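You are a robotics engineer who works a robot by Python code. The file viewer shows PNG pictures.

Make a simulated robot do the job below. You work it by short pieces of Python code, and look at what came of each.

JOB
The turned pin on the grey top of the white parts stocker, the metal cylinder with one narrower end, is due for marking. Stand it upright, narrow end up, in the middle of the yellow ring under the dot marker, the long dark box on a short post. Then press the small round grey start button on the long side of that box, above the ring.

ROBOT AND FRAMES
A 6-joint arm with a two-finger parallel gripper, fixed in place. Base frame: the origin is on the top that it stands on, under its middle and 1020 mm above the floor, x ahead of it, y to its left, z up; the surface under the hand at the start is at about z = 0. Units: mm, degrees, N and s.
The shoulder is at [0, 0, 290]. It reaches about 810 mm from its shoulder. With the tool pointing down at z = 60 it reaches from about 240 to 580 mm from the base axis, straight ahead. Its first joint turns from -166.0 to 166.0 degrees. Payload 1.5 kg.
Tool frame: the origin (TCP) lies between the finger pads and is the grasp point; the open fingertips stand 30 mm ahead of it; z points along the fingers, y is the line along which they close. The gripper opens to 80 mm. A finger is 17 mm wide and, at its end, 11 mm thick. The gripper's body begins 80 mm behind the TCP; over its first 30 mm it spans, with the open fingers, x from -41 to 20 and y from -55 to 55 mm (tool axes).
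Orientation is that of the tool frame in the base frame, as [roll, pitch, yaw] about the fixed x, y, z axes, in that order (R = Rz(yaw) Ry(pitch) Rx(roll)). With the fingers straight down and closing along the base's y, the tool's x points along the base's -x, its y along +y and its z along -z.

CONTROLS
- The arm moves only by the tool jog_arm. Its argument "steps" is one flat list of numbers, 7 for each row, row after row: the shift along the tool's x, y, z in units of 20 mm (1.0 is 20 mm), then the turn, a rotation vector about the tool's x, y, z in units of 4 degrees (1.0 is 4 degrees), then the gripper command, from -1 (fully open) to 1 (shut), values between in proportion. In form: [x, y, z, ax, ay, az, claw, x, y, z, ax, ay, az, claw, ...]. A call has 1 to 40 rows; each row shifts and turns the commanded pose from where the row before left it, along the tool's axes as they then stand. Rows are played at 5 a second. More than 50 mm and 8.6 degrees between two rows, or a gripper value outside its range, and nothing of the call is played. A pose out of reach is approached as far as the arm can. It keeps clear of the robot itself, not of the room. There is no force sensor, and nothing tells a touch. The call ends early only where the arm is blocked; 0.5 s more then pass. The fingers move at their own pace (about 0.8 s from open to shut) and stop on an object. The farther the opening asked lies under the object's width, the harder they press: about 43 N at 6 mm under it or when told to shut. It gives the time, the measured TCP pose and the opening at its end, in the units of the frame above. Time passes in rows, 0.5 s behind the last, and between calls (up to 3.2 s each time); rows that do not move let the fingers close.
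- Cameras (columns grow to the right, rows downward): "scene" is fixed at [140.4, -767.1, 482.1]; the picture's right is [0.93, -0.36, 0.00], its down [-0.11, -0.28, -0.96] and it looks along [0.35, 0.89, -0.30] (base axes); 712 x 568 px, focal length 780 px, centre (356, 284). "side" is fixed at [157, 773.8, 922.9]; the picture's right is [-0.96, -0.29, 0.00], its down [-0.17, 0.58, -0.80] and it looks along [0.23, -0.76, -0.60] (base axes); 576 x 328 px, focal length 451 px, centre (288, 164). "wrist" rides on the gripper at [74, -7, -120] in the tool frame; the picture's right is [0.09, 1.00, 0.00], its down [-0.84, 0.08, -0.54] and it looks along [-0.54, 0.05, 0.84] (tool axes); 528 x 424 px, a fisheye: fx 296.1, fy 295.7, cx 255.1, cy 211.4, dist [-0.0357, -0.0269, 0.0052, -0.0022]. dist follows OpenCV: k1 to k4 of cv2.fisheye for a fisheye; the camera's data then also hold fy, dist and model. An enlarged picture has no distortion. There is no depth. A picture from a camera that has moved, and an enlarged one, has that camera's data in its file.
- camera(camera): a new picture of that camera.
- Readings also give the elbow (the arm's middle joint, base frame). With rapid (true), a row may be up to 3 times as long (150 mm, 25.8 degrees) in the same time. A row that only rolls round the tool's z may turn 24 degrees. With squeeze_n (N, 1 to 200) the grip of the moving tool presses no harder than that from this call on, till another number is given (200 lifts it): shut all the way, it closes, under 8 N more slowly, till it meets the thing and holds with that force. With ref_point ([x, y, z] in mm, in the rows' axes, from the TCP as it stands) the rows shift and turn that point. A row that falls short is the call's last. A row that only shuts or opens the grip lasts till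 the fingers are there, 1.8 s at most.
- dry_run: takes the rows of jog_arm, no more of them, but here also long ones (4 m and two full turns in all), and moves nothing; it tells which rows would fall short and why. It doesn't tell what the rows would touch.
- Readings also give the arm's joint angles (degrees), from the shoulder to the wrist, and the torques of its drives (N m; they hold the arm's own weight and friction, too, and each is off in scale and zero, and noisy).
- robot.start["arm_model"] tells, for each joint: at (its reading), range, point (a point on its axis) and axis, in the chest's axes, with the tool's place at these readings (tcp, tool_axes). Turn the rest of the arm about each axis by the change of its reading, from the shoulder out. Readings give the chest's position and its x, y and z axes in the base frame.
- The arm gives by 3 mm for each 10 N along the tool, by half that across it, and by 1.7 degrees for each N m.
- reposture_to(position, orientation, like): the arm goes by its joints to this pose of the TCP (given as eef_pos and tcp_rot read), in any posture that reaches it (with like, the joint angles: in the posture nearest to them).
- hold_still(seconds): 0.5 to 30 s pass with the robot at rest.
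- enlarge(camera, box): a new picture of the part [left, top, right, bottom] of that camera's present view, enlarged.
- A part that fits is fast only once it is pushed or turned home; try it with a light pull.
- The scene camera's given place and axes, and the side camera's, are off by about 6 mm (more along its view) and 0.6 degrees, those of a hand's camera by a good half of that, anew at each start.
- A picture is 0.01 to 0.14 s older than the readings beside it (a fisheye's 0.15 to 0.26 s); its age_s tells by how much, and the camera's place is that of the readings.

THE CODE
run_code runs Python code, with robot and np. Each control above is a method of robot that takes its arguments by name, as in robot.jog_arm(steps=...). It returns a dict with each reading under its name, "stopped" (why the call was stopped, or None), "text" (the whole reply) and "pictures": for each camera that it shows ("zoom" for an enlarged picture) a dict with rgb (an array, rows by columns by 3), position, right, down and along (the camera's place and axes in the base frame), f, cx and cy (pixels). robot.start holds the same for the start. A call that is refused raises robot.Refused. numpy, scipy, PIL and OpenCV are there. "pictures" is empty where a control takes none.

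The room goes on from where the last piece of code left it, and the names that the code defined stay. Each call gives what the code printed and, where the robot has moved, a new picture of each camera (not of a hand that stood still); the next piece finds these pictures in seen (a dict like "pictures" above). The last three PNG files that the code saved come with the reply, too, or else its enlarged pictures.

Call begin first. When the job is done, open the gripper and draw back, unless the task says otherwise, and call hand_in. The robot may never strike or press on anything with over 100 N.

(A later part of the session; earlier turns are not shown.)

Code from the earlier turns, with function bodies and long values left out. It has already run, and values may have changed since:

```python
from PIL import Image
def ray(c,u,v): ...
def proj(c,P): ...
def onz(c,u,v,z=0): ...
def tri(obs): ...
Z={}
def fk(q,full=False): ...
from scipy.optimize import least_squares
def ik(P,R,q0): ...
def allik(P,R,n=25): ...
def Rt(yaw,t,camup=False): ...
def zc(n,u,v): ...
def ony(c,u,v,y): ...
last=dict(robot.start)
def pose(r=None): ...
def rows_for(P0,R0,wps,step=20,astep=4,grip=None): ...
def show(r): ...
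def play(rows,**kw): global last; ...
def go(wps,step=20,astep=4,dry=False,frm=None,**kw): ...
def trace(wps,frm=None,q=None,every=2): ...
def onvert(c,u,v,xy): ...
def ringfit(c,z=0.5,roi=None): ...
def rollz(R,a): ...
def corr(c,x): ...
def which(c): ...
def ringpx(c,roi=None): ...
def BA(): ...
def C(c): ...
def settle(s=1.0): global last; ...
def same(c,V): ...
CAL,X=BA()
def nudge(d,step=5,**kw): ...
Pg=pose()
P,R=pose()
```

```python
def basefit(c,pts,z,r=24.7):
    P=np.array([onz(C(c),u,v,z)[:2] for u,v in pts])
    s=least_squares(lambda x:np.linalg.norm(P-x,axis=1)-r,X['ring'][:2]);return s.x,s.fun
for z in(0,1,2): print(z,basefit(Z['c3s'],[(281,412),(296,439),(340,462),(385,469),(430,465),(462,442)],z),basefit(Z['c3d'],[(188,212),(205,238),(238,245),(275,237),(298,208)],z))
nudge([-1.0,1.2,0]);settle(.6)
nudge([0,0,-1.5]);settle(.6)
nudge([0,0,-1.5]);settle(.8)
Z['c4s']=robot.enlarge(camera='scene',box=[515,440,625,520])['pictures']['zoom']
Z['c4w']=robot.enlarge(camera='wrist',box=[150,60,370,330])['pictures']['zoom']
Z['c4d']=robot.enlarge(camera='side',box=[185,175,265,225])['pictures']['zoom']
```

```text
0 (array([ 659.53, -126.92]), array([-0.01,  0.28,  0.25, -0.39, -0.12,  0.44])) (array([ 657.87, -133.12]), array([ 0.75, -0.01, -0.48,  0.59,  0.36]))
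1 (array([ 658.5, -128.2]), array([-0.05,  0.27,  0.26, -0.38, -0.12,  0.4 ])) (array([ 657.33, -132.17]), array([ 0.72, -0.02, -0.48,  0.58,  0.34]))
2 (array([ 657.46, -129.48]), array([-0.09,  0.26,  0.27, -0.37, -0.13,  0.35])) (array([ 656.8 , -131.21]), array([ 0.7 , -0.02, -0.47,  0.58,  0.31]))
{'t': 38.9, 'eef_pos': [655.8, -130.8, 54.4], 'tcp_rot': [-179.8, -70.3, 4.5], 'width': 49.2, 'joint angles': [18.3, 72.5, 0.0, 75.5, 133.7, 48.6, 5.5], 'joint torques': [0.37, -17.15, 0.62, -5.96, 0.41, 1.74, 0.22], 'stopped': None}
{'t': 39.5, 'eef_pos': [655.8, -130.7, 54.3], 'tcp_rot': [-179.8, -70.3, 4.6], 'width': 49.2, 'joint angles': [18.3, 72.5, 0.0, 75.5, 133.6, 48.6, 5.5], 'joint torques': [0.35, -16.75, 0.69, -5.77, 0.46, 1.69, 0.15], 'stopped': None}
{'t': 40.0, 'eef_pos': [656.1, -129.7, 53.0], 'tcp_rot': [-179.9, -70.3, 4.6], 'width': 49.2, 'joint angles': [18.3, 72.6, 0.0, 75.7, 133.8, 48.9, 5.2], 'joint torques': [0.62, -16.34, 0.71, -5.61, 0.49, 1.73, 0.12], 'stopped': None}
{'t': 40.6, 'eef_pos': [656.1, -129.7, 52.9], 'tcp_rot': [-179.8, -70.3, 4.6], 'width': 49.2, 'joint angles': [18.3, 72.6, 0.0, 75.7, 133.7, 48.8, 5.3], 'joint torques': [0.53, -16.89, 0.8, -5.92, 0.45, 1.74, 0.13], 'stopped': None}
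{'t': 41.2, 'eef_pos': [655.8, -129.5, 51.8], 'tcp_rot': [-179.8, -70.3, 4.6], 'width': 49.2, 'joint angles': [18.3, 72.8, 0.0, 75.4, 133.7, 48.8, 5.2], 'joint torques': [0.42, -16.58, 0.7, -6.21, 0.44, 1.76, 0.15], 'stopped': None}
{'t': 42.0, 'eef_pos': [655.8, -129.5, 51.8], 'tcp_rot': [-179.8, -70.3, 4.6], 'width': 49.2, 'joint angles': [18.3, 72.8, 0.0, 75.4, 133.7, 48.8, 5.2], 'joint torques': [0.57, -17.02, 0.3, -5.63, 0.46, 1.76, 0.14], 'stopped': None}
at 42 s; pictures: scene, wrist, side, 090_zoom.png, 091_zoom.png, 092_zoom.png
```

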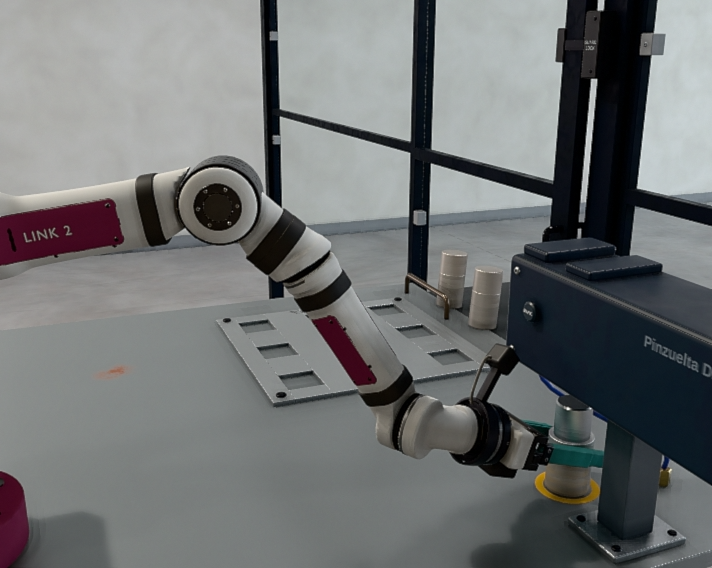

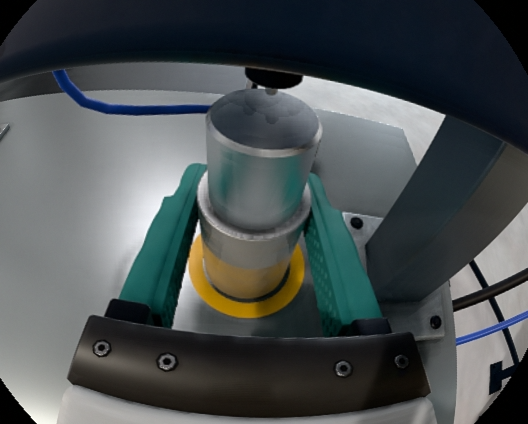

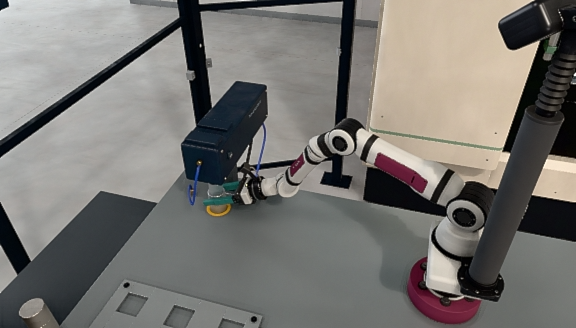

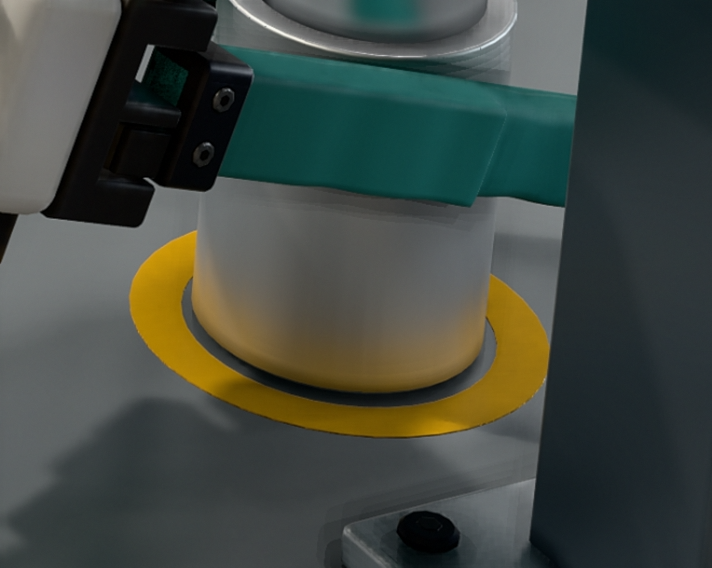

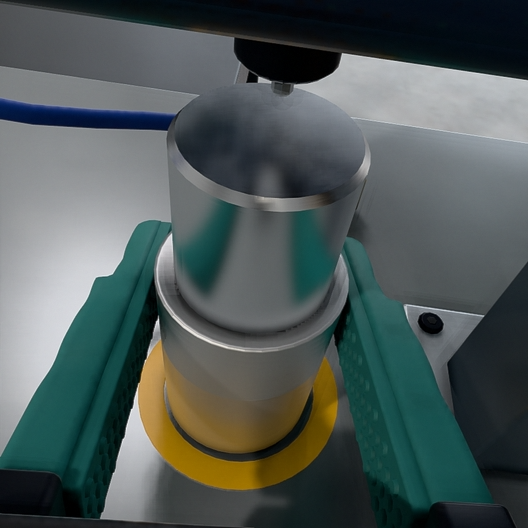

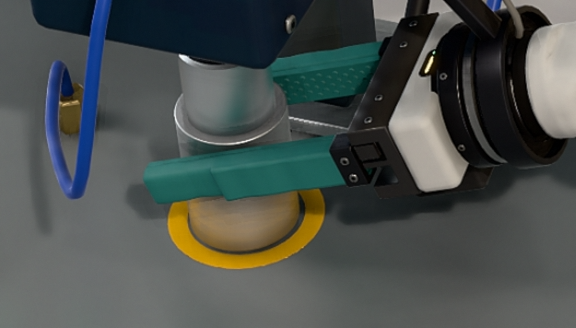

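```python
for i in range(4):
    nudge([0,0,-0.9]);settle(.6)
    if last['joint torques'][5]<1.25:break
```

```text
{'t': 42.4, 'eef_pos': [656.0, -129.5, 51.3], 'tcp_rot': [-179.9, -70.3, 4.6], 'width': 49.2, 'joint angles': [18.3, 73.0, 0.0, 75.3, 133.8, 48.9, 5.2], 'joint torques': [0.33, -16.31, 0.61, -4.8, 0.55, 1.29, 0.13], 'stopped': None}
{'t': 43.0, 'eef_pos': [656.0, -129.5, 51.3], 'tcp_rot': [-179.9, -70.3, 4.7], 'width': 49.2, 'joint angles': [18.3, 73.0, 0.0, 75.3, 133.8, 48.9, 5.2], 'joint torques': [0.41, -15.69, 0.52, -4.87, 0.33, 1.31, 0.2], 'stopped': None}
{'t': 43.3, 'eef_pos': [654.9, -130.8, 50.4], 'tcp_rot': [-179.9, -70.3, 4.6], 'width': 49.2, 'joint angles': [18.4, 73.0, 0.0, 75.3, 133.6, 48.9, 5.3], 'joint torques': [1.31, -14.35, 0.59, -4.78, 0.49, 1.07, 0.16], 'stopped': None}
{'t': 43.9, 'eef_pos': [654.8, -131.0, 50.4], 'tcp_rot': [-179.9, -70.3, 4.7], 'width': 49.2, 'joint angles': [18.4, 73.0, 0.0, 75.3, 133.6, 48.9, 5.2], 'joint torques': [1.13, -13.75, 0.73, -3.89, 0.44, 1.13, 0.14], 'stopped': None}
at 44 s; pictures: scene, wrist, side
```

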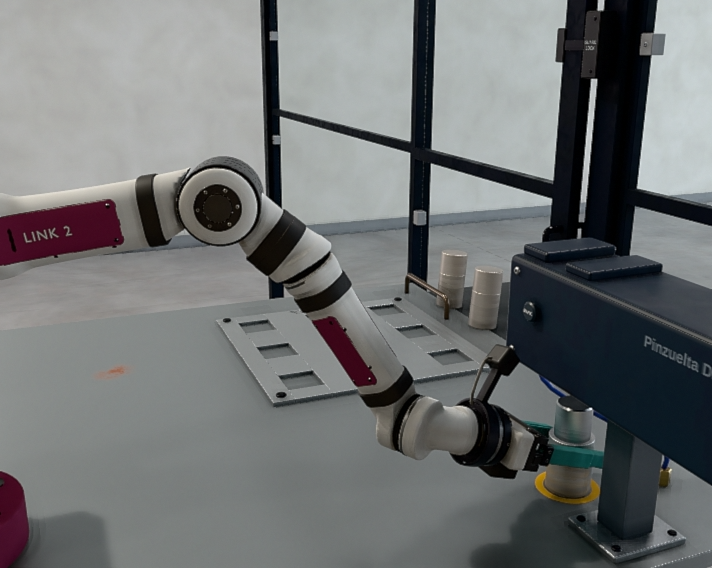

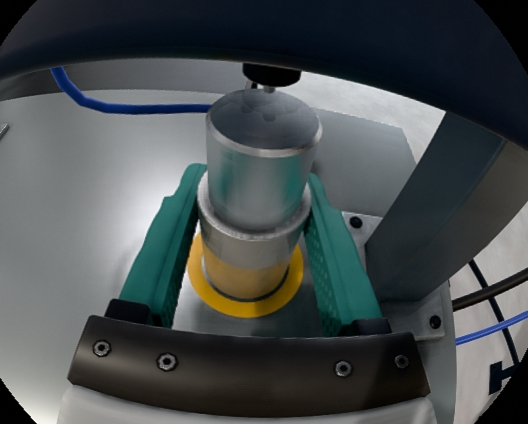

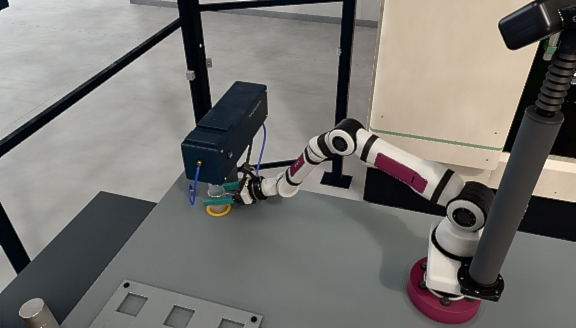

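```python
GRIP=-0.7
play([[0,0,0,0,0,0,g] for g in(-0.1,-0.25,-0.4,-0.55,-0.7,-0.7)]);settle(.6)
if last['width']>63:
    d=-np.array([np.cos(np.radians(4.6)),np.sin(np.radians(4.6)),0])
    nudge(d*90+[0,0,4],step=8);settle(1)
Z['d1s']=robot.enlarge(camera='scene',box=[505,390,635,520])['pictures']['zoom']
Z['d1w']=robot.enlarge(camera='wrist',box=[190,10,350,220])['pictures']['zoom']
Z['d1d']=robot.enlarge(camera='side',box=[185,175,265,225])['pictures']['zoom']
```

```text
{'t': 45.9, 'eef_pos': [655.9, -130.5, 49.5], 'tcp_rot': [-179.9, -70.3, 4.6], 'width': 68.5, 'joint angles': [18.3, 73.2, 0.0, 75.1, 133.8, 48.9, 5.1], 'joint torques': [0.12, -13.65, 0.62, -3.85, 0.23, 0.89, 0.13], 'stopped': None}
{'t': 46.5, 'eef_pos': [655.9, -130.5, 49.5], 'tcp_rot': [-179.9, -70.3, 4.7], 'width': 68.5, 'joint angles': [18.3, 73.2, 0.0, 75.1, 133.8, 48.9, 5.1], 'joint torques': [0.51, -13.64, 0.71, -4.03, 0.3, 0.86, 0.14], 'stopped': None}
{'t': 49.3, 'eef_pos': [565.1, -137.6, 53.0], 'tcp_rot': [180.0, -70.3, 4.7], 'width': 68.5, 'joint angles': [23.6, 64.4, 0.0, 100.1, 129.6, 66.7, -9.6], 'joint torques': [0.51, -11.79, 0.92, -3.17, 0.13, 0.82, 0.19], 'stopped': None}
{'t': 50.3, 'eef_pos': [565.4, -137.5, 53.0], 'tcp_rot': [-179.9, -70.3, 4.7], 'width': 68.5, 'joint angles': [23.6, 64.5, 0.0, 100.1, 129.6, 66.6, -9.5], 'joint torques': [0.47, -12.12, 0.74, -2.73, 0.18, 0.89, 0.14], 'stopped': None}
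at 50 s; pictures: scene, wrist, side, 103_zoom.png, 104_zoom.png, 105_zoom.png
```

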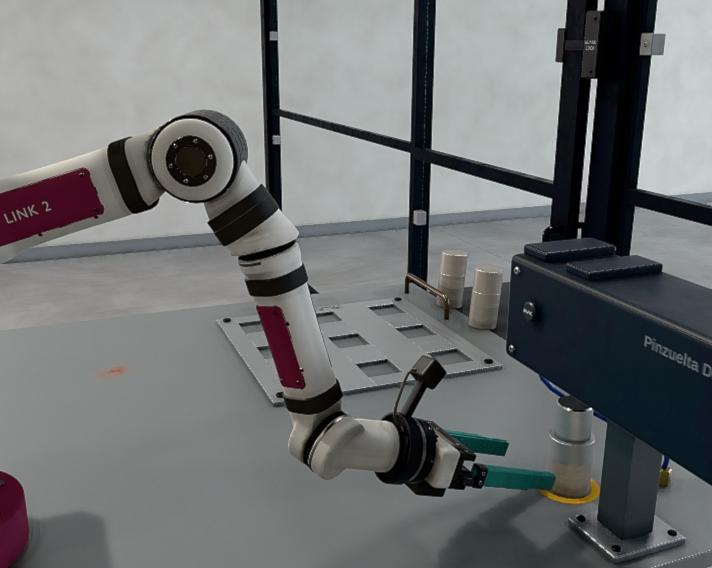

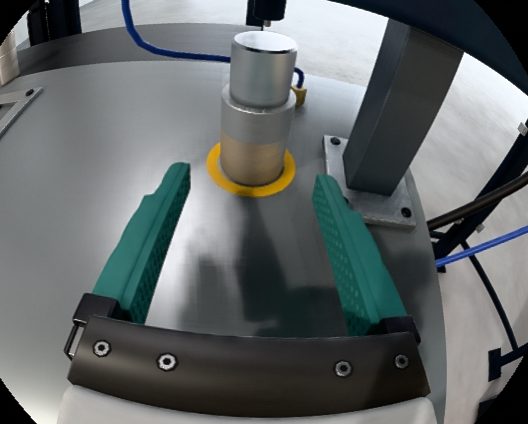

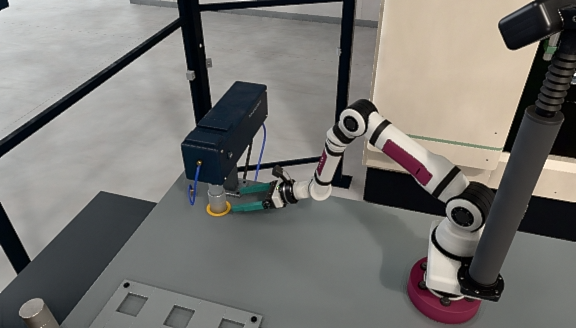

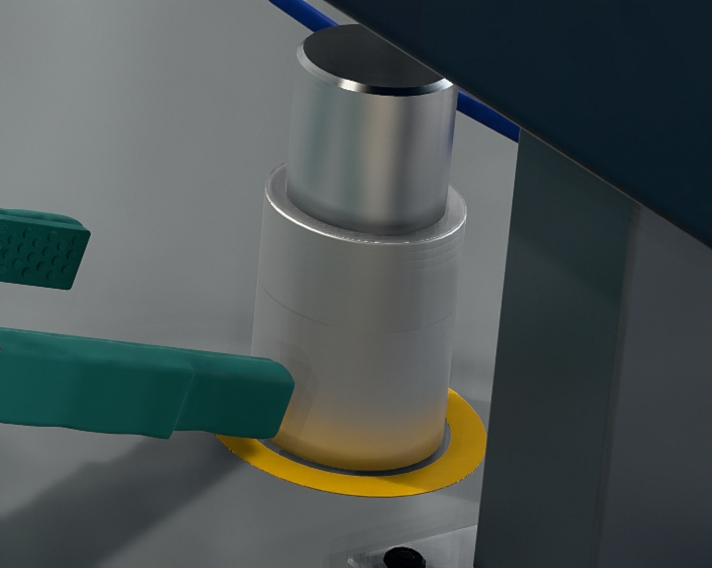

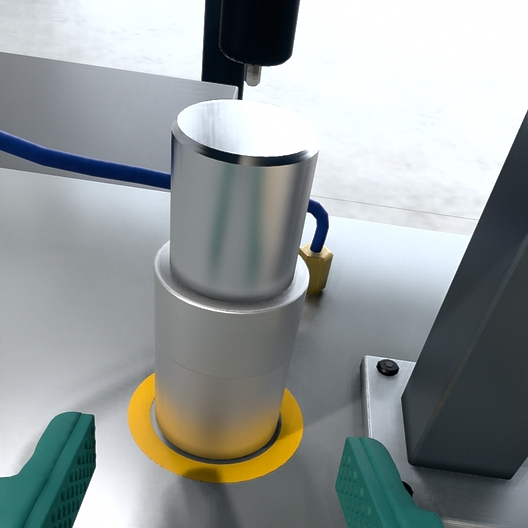

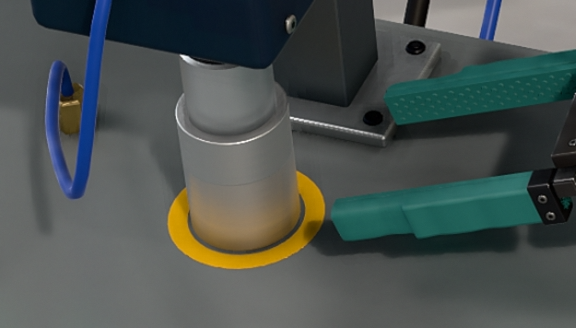

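```python
Rb=Rt(0,10,True)
P,R=pose()
W=[((520,-135,70),R),((520,-120,210),Rb)]
trace(W+[((570,-120,210),Rb)],every=3)
go(W[:1],step=15)
GRIP=1.
go(W[1:],step=18);settle(1)
Z['b1w']=robot.enlarge(camera='wrist',box=[190,70,340,230])['pictures']['zoom']
Z['b1s']=robot.enlarge(camera='scene',box=[430,255,570,365])['pictures']['zoom']
Z['b1d']=robot.enlarge(camera='side',box=[205,130,285,180])['pictures']['zoom']
```

```text
[ 520. -135.   70.] [ 26.  59.   0. 112. 126.  74. -16.] 0.0
[ 520. -129.  122.] [ 25.  51.   0. 118. 129.  76. -16.] 0.0
[ 520. -124.  175.] [ 23.  43.   0. 122. 132.  76. -15.] 0.0
[ 520. -120.  210.] [ 22.  38.   0. 124. 135.  75. -14.] 0.0
[ 570. -120.  210.] [ 19.  42.   0. 113. 139.  67.  -9.] 0.0
{'t': 51.5, 'eef_pos': [519.6, -134.4, 69.6], 'tcp_rot': [180.0, -70.3, 4.6], 'width': 68.5, 'joint angles': [26.1, 58.9, 0.0, 112.5, 126.6, 74.0, -15.7], 'joint torques': [0.81, -11.01, 0.73, -2.9, 0.1, 0.91, 0.18], 'stopped': None}
{'t': 53.4, 'eef_pos': [521.9, -118.6, 211.2], 'tcp_rot': [-179.6, -79.9, -0.2], 'width': 0.0, 'joint angles': [21.8, 38.0, 0.0, 124.0, 134.8, 74.7, -13.4], 'joint torques': [0.55, -9.69, 0.88, -3.51, 0.1, 1.01, 0.16], 'stopped': None}
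{'t': 54.4, 'eef_pos': [522.0, -118.7, 210.8], 'tcp_rot': [-179.6, -80.0, -0.2], 'width': 0.0, 'joint angles': [21.8, 38.1, 0.0, 124.0, 134.7, 74.9, -13.5], 'joint torques': [0.51, -10.31, 0.9, -3.01, 0.13, 0.93, 0.14], 'stopped': None}
at 54 s; pictures: scene, wrist, side, 110_zoom.png, 111_zoom.png, 112_zoom.png
```

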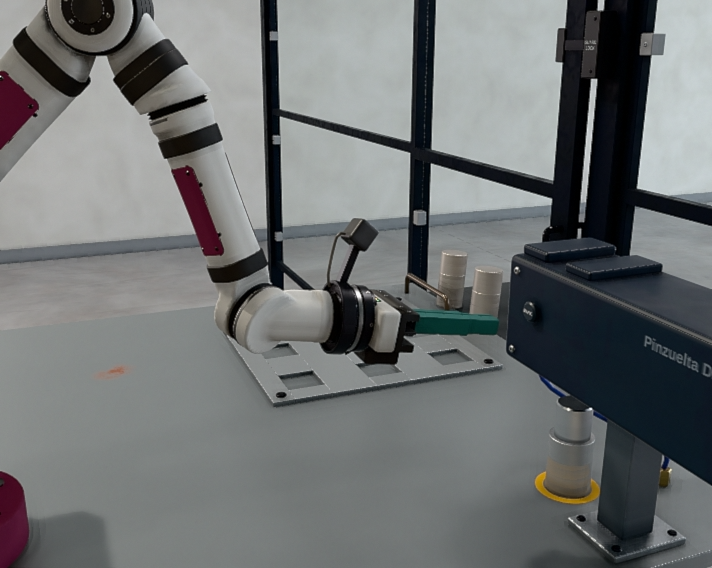

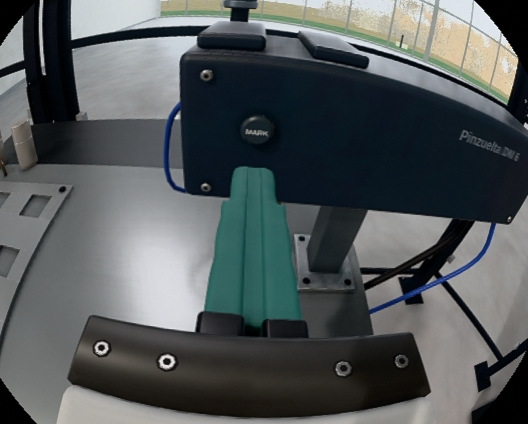

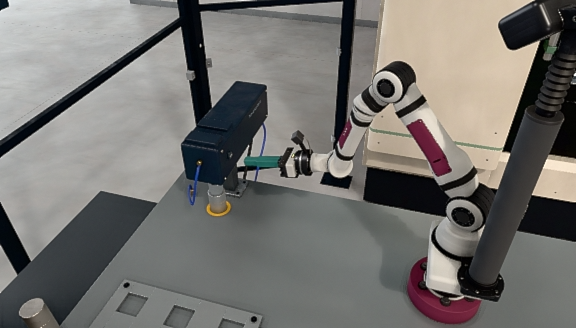

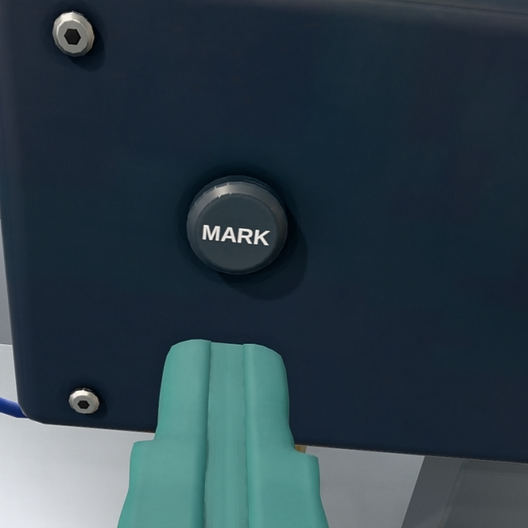

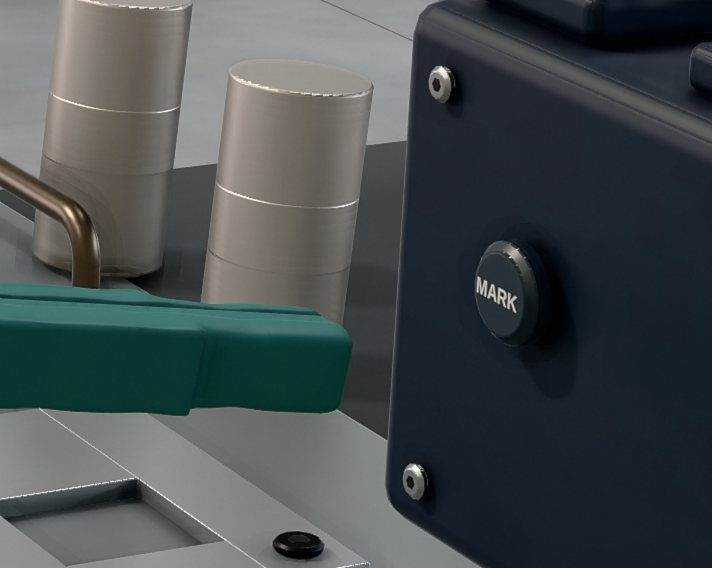

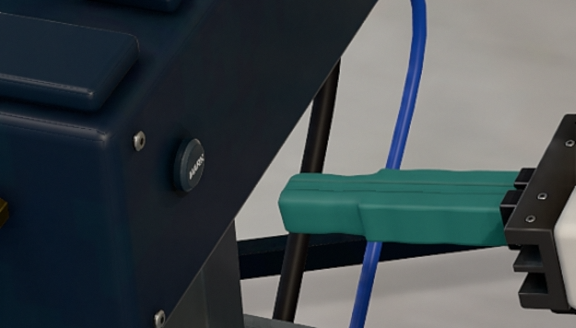

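```python
B,e=tri([(C(Z['b1w']),236,235),(C(Z['b1s']),496,295),(C(Z['b1d']),196,166)]);print(B,e)
T,e=tri([(C(Z['b1w']),228,343),(C(Z['b1s']),320,314),(C(Z['b1d']),288,184)]);print(T,e)
P,R=pose();print(P+R@[8.5,0,30])
edge=R@[8.5,0,30]
go([(B+[-6,0,3.5]-edge,R)],step=6);settle(1)
Z['b2w']=robot.enlarge(camera='wrist',box=[205,110,305,210])['pictures']['zoom']
Z['b2s']=robot.enlarge(camera='scene',box=[470,270,570,350])['pictures']['zoom']
Z['b2d']=robot.enlarge(camera='side',box=[205,135,265,172])['pictures']['zoom']
```

```text
[ 591.76 -119.97  214.77] [0.3, 0.3, 0.1]
[ 550.8  -118.74  215.24] [0.6, 0.6, 0.4]
[ 553.02 -118.6   213.96]
{'t': 56.0, 'eef_pos': [554.3, -122.8, 215.0], 'tcp_rot': [-179.6, -79.9, -0.2], 'width': 0.0, 'joint angles': [20.2, 40.0, 0.0, 116.8, 137.4, 68.5, -9.4], 'joint torques': [0.62, -10.57, 0.7, -3.24, 0.16, 1.0, 0.07], 'stopped': None}
{'t': 57.0, 'eef_pos': [554.1, -122.7, 215.0], 'tcp_rot': [-179.6, -80.0, -0.2], 'width': 0.0, 'joint angles': [20.2, 40.0, 0.0, 116.8, 137.4, 68.6, -9.5], 'joint torques': [0.27, -10.85, 0.65, -3.54, 0.18, 0.92, 0.15], 'stopped': None}
at 57 s; pictures: scene, wrist, side, 116_zoom.png, 117_zoom.png, 118_zoom.png
```

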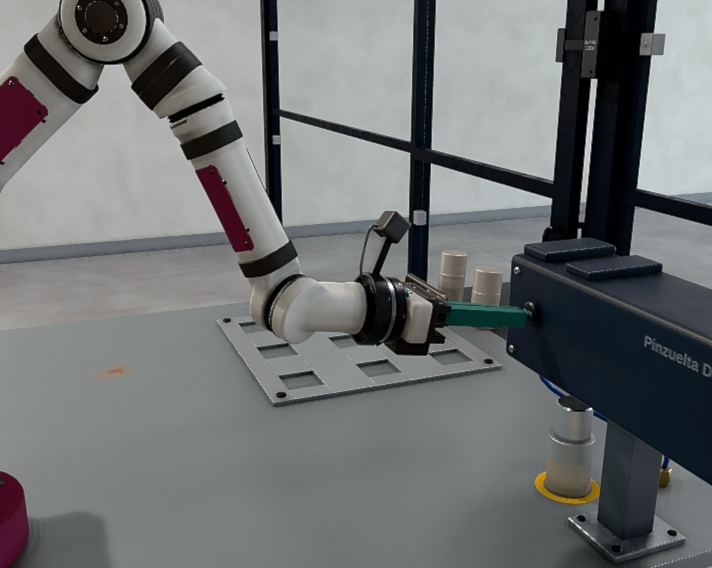

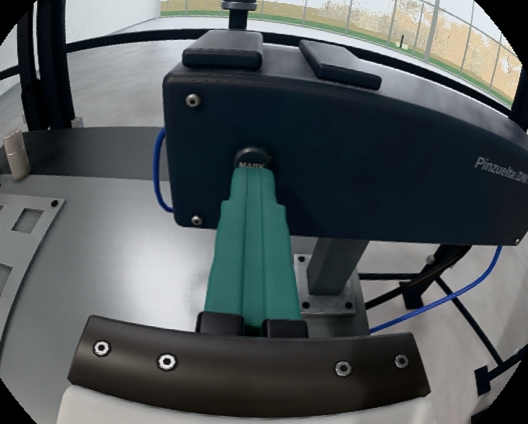

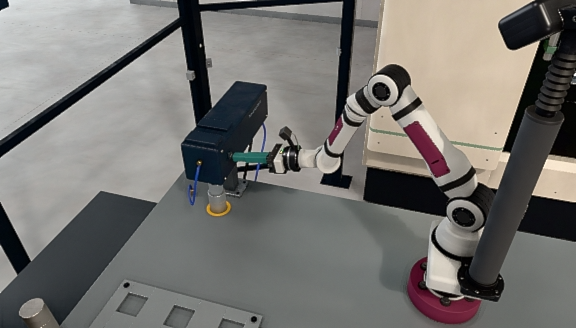

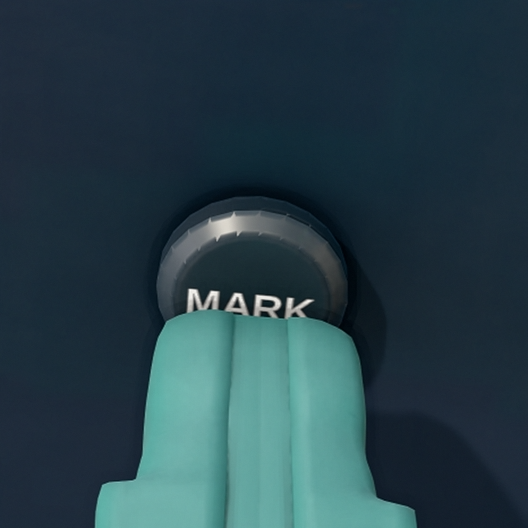

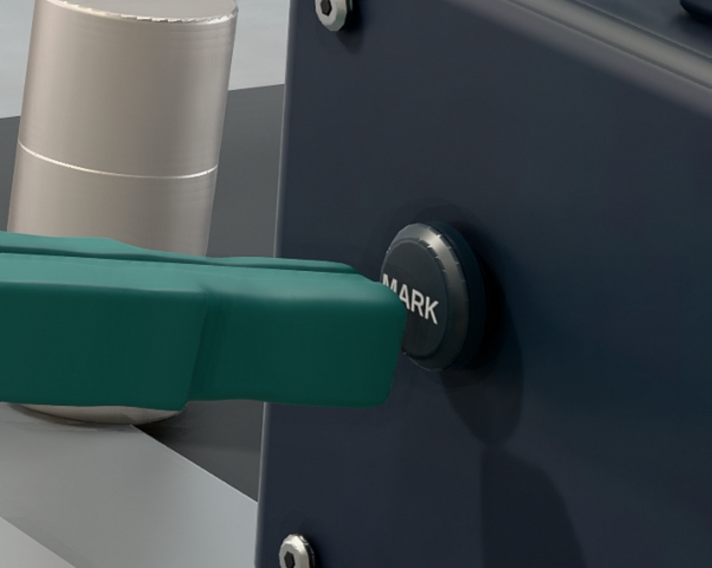

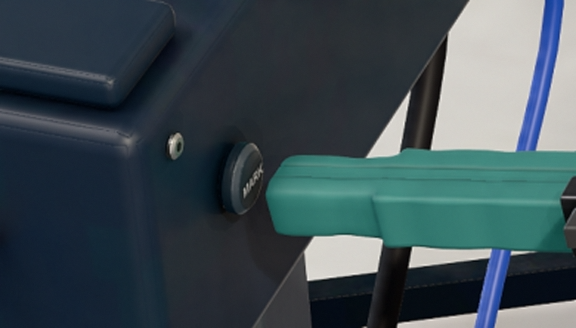

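```python
from PIL import ImageDraw
nudge([4,1,1],step=2);settle(.6)
base=np.mean([robot.hold_still(seconds=.5)['joint torques'] for i in range(3)],0);print('base',base)
frames=[]
def snap(tag):
    a=robot.enlarge(camera='scene',box=[505,290,555,330])['pictures']['zoom']['rgb']
    im=Image.fromarray(np.clip((a/255.)**.6*255,0,255).astype(np.uint8)).resize((356,284));ImageDraw.Draw(im).text((4,4),tag,fill=(255,255,0));frames.append(np.array(im))
def sheet(name):
    f=frames+[np.zeros_like(frames[0])]*(-len(frames)%3)
    Image.fromarray(np.vstack([np.hstack(f[i:i+3]) for i in range(0,len(f),3)])).save(name)
snap('0')
for i in range(5):
    nudge([1.5,0,0]);settle(.5)
    dt=np.array(last['joint torques'])-base;print(i,dt);snap(f"{i+1} x={last['eef_pos'][0]} dT4={dt[3]:.1f}")
    if abs(dt[3])>3:break
sheet('press.png')
```

```text
{'t': 57.8, 'eef_pos': [557.0, -120.1, 216.6], 'tcp_rot': [-179.5, -80.0, -0.3], 'width': 0.0, 'joint angles': [19.9, 40.1, 0.0, 116.0, 137.8, 67.8, -9.0], 'joint torques': [0.32, -11.21, 0.59, -3.43, 0.24, 0.93, 0.17], 'stopped': None}
{'t': 58.4, 'eef_pos': [558.4, -120.7, 217.1], 'tcp_rot': [-179.5, -80.0, -0.3], 'width': 0.0, 'joint angles': [19.7, 40.2, 0.0, 115.8, 138.0, 67.7, -9.0], 'joint torques': [0.81, -11.02, 0.73, -3.37, 0.11, 0.97, 0.12], 'stopped': None}
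base [  0.33 -10.8    0.77  -3.47   0.21   0.94   0.13]
{'t': 60.5, 'eef_pos': [559.2, -118.9, 217.3], 'tcp_rot': [-179.5, -80.0, -0.2], 'width': 0.0, 'joint angles': [19.6, 40.3, 0.0, 115.5, 138.2, 67.4, -8.8], 'joint torques': [0.29, -10.37, 0.89, -3.57, 0.26, 0.91, 0.11], 'stopped': None}
{'t': 61.0, 'eef_pos': [559.1, -118.9, 217.2], 'tcp_rot': [-179.6, -80.0, -0.2], 'width': 0.0, 'joint angles': [19.6, 40.3, 0.0, 115.5, 138.2, 67.4, -8.9], 'joint torques': [0.44, -11.01, 0.89, -3.5, 0.2, 0.88, 0.11], 'stopped': None}
0 [ 0.11 -0.21  0.12 -0.03 -0.01 -0.06 -0.02]
{'t': 61.5, 'eef_pos': [560.2, -120.4, 216.9], 'tcp_rot': [-179.5, -80.1, -0.4], 'width': 0.0, 'joint angles': [19.6, 40.4, 0.0, 115.2, 138.2, 67.2, -8.7], 'joint torques': [0.5, -10.32, 0.59, -3.84, 0.2, 0.92, 0.17], 'stopped': None}
{'t': 62.0, 'eef_pos': [560.1, -120.4, 216.9], 'tcp_rot': [-179.6, -80.0, -0.2], 'width': 0.0, 'joint angles': [19.6, 40.4, 0.0, 115.3, 138.2, 67.2, -8.7], 'joint torques': [0.29, -11.21, 0.66, -3.87, 0.21, 0.9, 0.12], 'stopped': None}
1 [-0.04 -0.41 -0.11 -0.4   0.   -0.04 -0.01]
{'t': 62.6, 'eef_pos': [562.5, -118.7, 216.4], 'tcp_rot': [-179.6, -79.9, -0.2], 'width': 0.0, 'joint angles': [19.5, 40.5, 0.0, 115.0, 138.4, 67.0, -8.6], 'joint torques': [-0.04, -10.51, 0.89, -4.13, 0.13, 0.85, 0.21], 'stopped': None}
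{'t': 63.1, 'eef_pos': [562.5, -118.7, 216.4], 'tcp_rot': [-179.5, -79.9, -0.3], 'width': 0.0, 'joint angles': [19.5, 40.5, 0.0, 115.0, 138.4, 67.0, -8.6], 'joint torques': [-0.02, -11.16, 0.57, -3.98, 0.11, 0.93, 0.13], 'stopped': None}
2 [-0.35 -0.36 -0.2  -0.51 -0.1  -0.01 -0.  ]
{'t': 63.6, 'eef_pos': [563.6, -119.8, 216.8], 'tcp_rot': [-179.6, -79.9, -0.1], 'width': 0.0, 'joint angles': [19.5, 40.7, 0.0, 114.6, 138.3, 66.8, -8.4], 'joint torques': [0.68, -10.42, 0.5, -4.38, 0.54, 1.04, 0.13], 'stopped': None}
{'t': 64.4, 'eef_pos': [563.7, -119.8, 216.8], 'tcp_rot': [-179.6, -80.0, -0.1], 'width': 0.0, 'joint angles': [19.5, 40.7, 0.0, 114.6, 138.3, 66.8, -8.4], 'joint torques': [0.89, -11.34, 0.76, -4.45, 0.46, 1.03, 0.16], 'stopped': None}
3 [ 0.56 -0.54 -0.01 -0.98  0.25  0.09  0.03]
{'t': 65.4, 'eef_pos': [563.6, -120.1, 215.9], 'tcp_rot': [-179.6, -80.0, -0.1], 'width': 0.0, 'joint angles': [19.5, 40.7, 0.0, 114.4, 138.4, 66.7, -8.4], 'joint torques': [-0.86, -11.07, 0.58, -5.22, 0.24, 0.92, 0.17], 'stopped': None}
{'t': 66.2, 'eef_pos': [563.7, -120.1, 215.9], 'tcp_rot': [-179.5, -80.0, -0.4], 'width': 0.0, 'joint angles': [19.4, 40.8, 0.0, 114.4, 138.5, 66.7, -8.4], 'joint torques': [-0.12, -11.15, 0.49, -5.08, 0.23, 1.03, 0.14], 'stopped': None}
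4 [-0.45 -0.35 -0.28 -1.61  0.02  0.09  0.01]
at 66 s; pictures: scene, wrist, side, press.png
```

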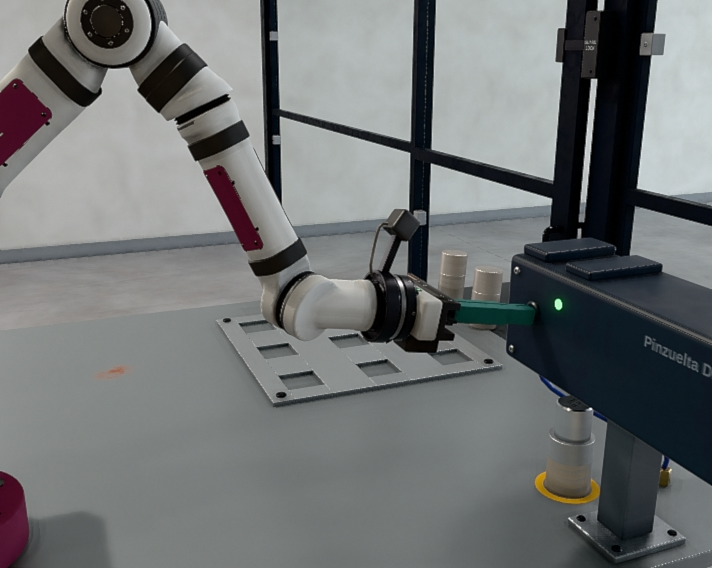

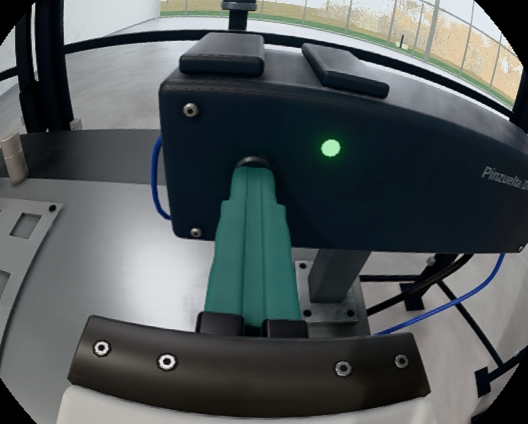

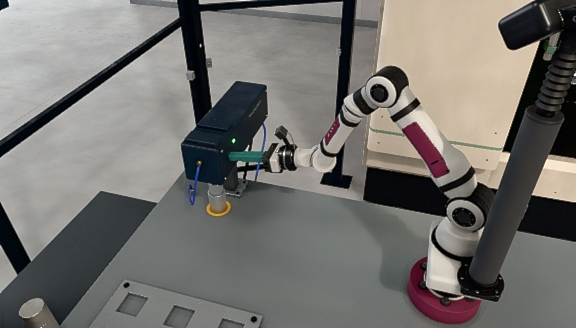

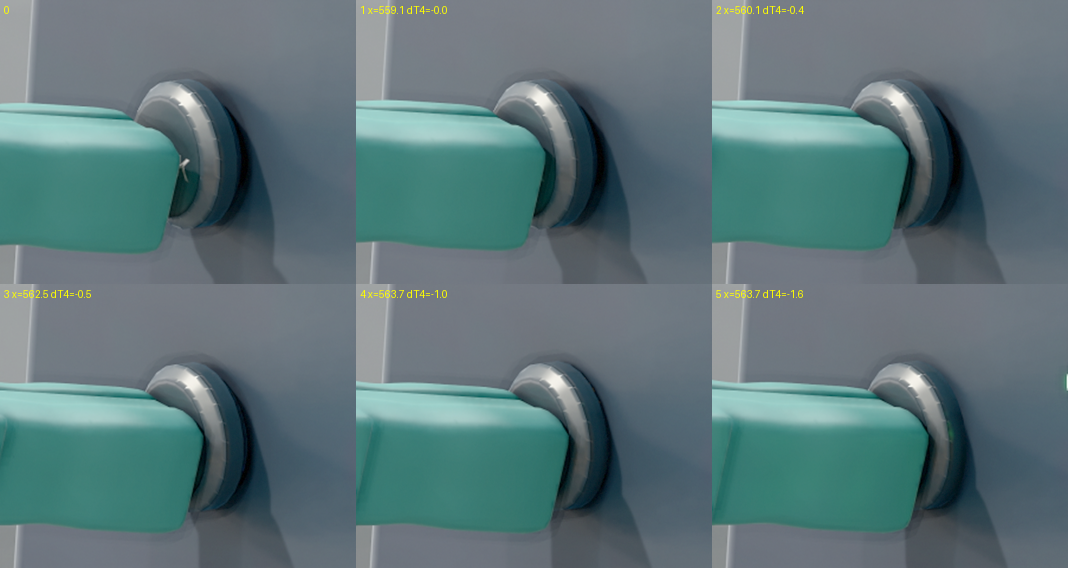

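```python
nudge([-30,0,0],step=6)
GRIP=-1.
P,R=pose()
go([((480,-120,215),Rt(0,20,True))],step=12);settle(3)
Z['e1']=robot.enlarge(camera='scene',box=[495,385,645,520])['pictures']['zoom']
Z['e2']=robot.enlarge(camera='side',box=[185,175,265,225])['pictures']['zoom']
Z['e3']=robot.enlarge(camera='scene',box=[490,250,640,420])['pictures']['zoom']
```

```text
{'t': 67.8, 'eef_pos': [534.1, -120.3, 217.5], 'tcp_rot': [-179.7, -79.9, -0.1], 'width': 0.0, 'joint angles': [21.2, 38.1, 0.0, 121.1, 135.9, 71.4, -11.2], 'joint torques': [-0.06, -9.93, 0.63, -3.76, 0.25, 0.85, 0.19], 'stopped': None}
{'t': 69.2, 'eef_pos': [480.8, -120.1, 214.7], 'tcp_rot': [-179.8, -70.2, -0.1], 'width': 80.1, 'joint angles': [24.1, 27.8, 0.0, 131.3, 134.4, 60.2, -5.3], 'joint torques': [0.28, -9.35, 0.81, -3.73, 0.25, 0.89, 0.14], 'stopped': None}
{'t': 72.2, 'eef_pos': [481.2, -120.0, 214.5], 'tcp_rot': [-179.8, -70.2, 0.0], 'width': 80.1, 'joint angles': [24.1, 27.8, 0.0, 131.2, 134.4, 60.0, -5.2], 'joint torques': [0.4, -9.36, 0.74, -3.23, 0.2, 0.88, 0.15], 'stopped': None}
at 72 s; pictures: scene, wrist, side, 145_zoom.png, 146_zoom.png, 147_zoom.png
```

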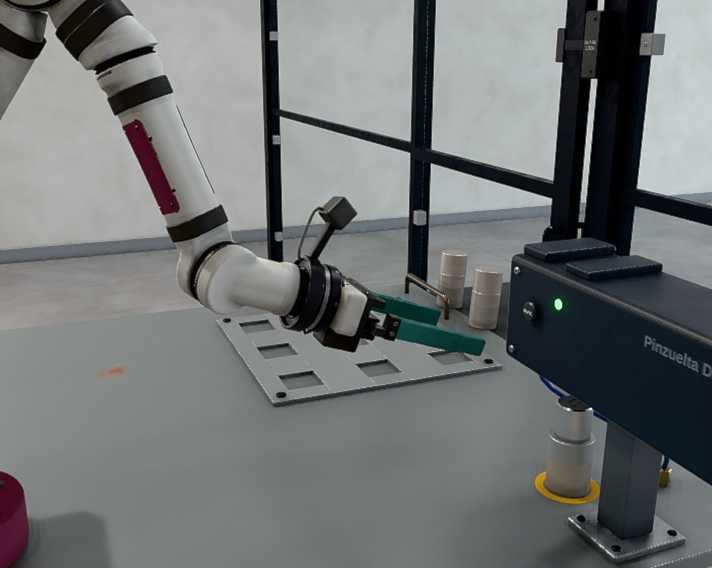

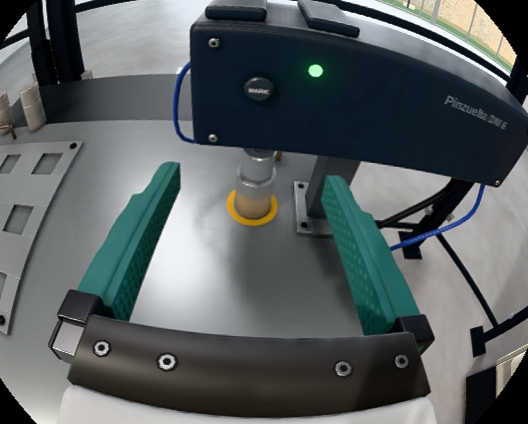

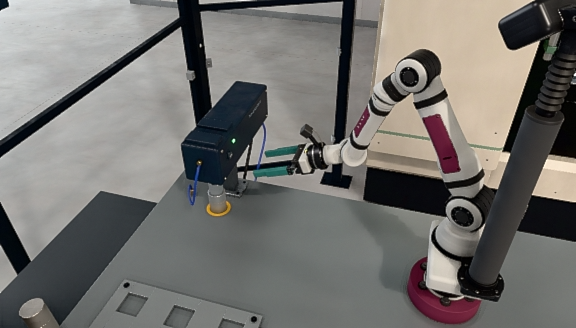

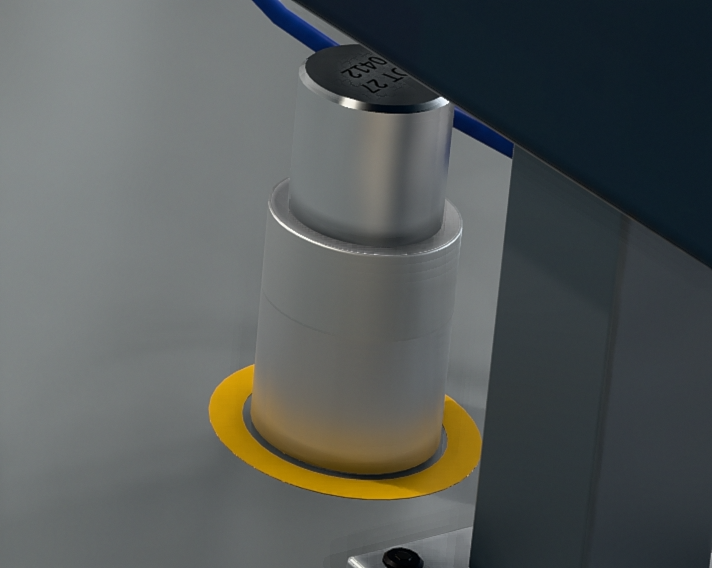

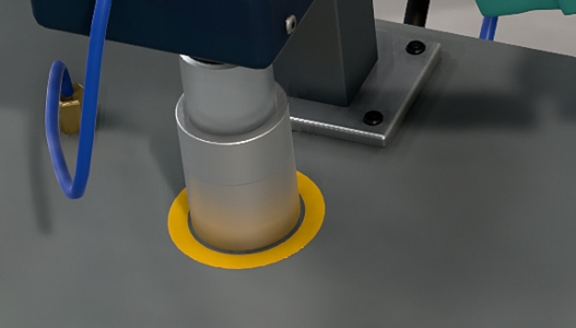

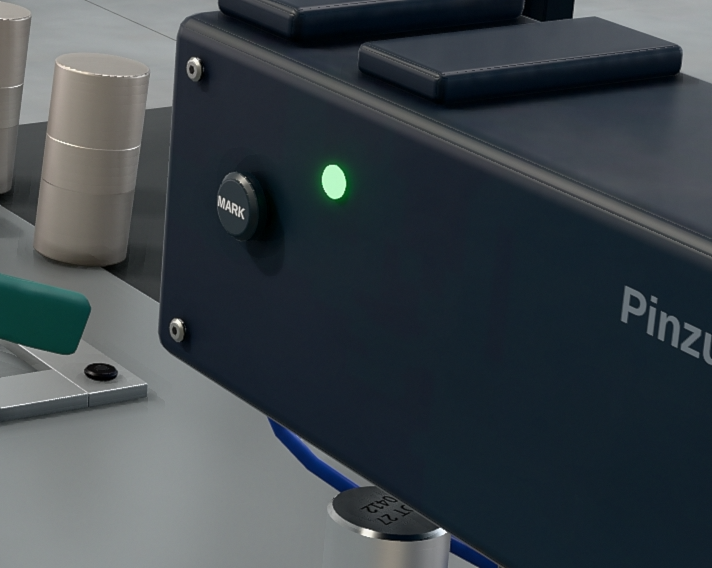

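```python
W=[((430,-150,260),Rt(0,30,True))]
trace(W)
go(W,step=15);settle(1)
```

```text
[ 456. -135.  237.] [ 28.  19.   0. 133. 127.  48.   7.] 0.0
[ 430. -150.  260.] [ 33.  11.   0. 132. 112.  38.  26.] 0.0
{'t': 73.5, 'eef_pos': [431.4, -150.2, 260.8], 'tcp_rot': [180.0, -59.7, -0.2], 'width': 80.1, 'joint angles': [32.4, 10.8, 0.0, 131.9, 111.1, 37.6, 27.5], 'joint torques': [0.02, -7.14, 0.44, -4.48, 0.39, 0.69, 0.17], 'stopped': None}
{'t': 74.5, 'eef_pos': [431.7, -149.7, 260.6], 'tcp_rot': [180.0, -59.7, -0.1], 'width': 80.1, 'joint angles': [32.3, 10.8, 0.0, 131.9, 111.3, 37.6, 27.3], 'joint torques': [0.53, -7.46, 0.76, -4.05, 0.34, 0.74, 0.15], 'stopped': None}
at 75 s; pictures: scene, wrist, side
```

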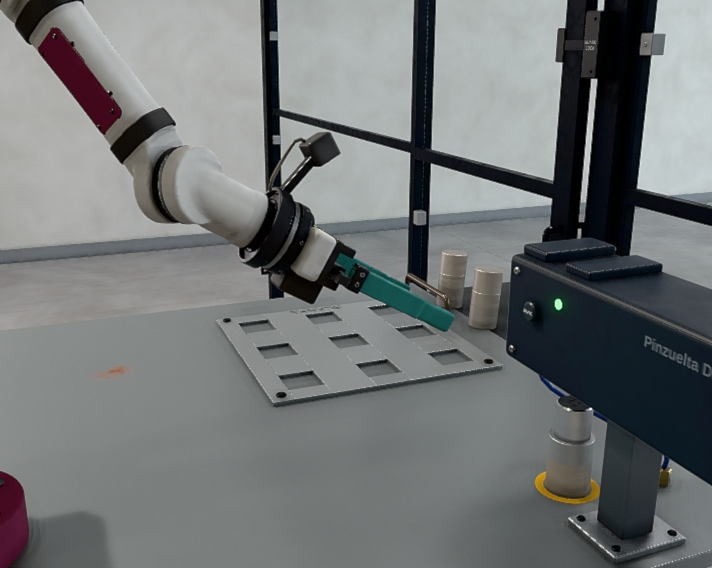

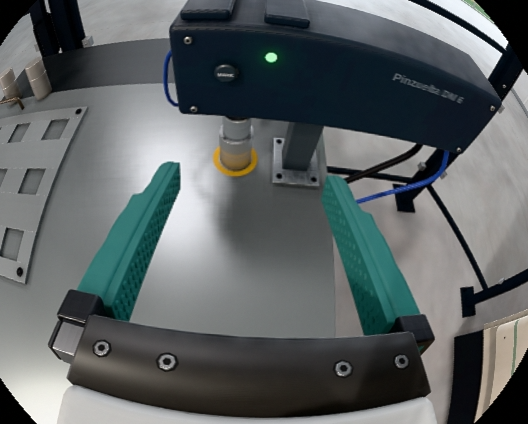

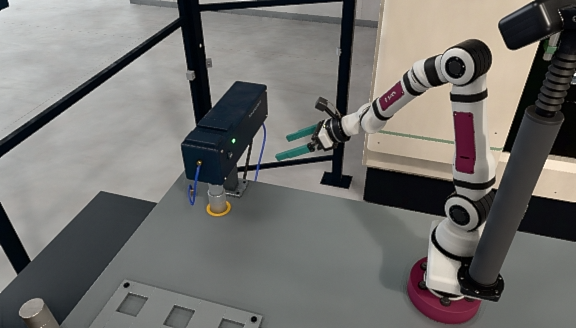

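Request:
hand_in()

```text
Handed in.
```

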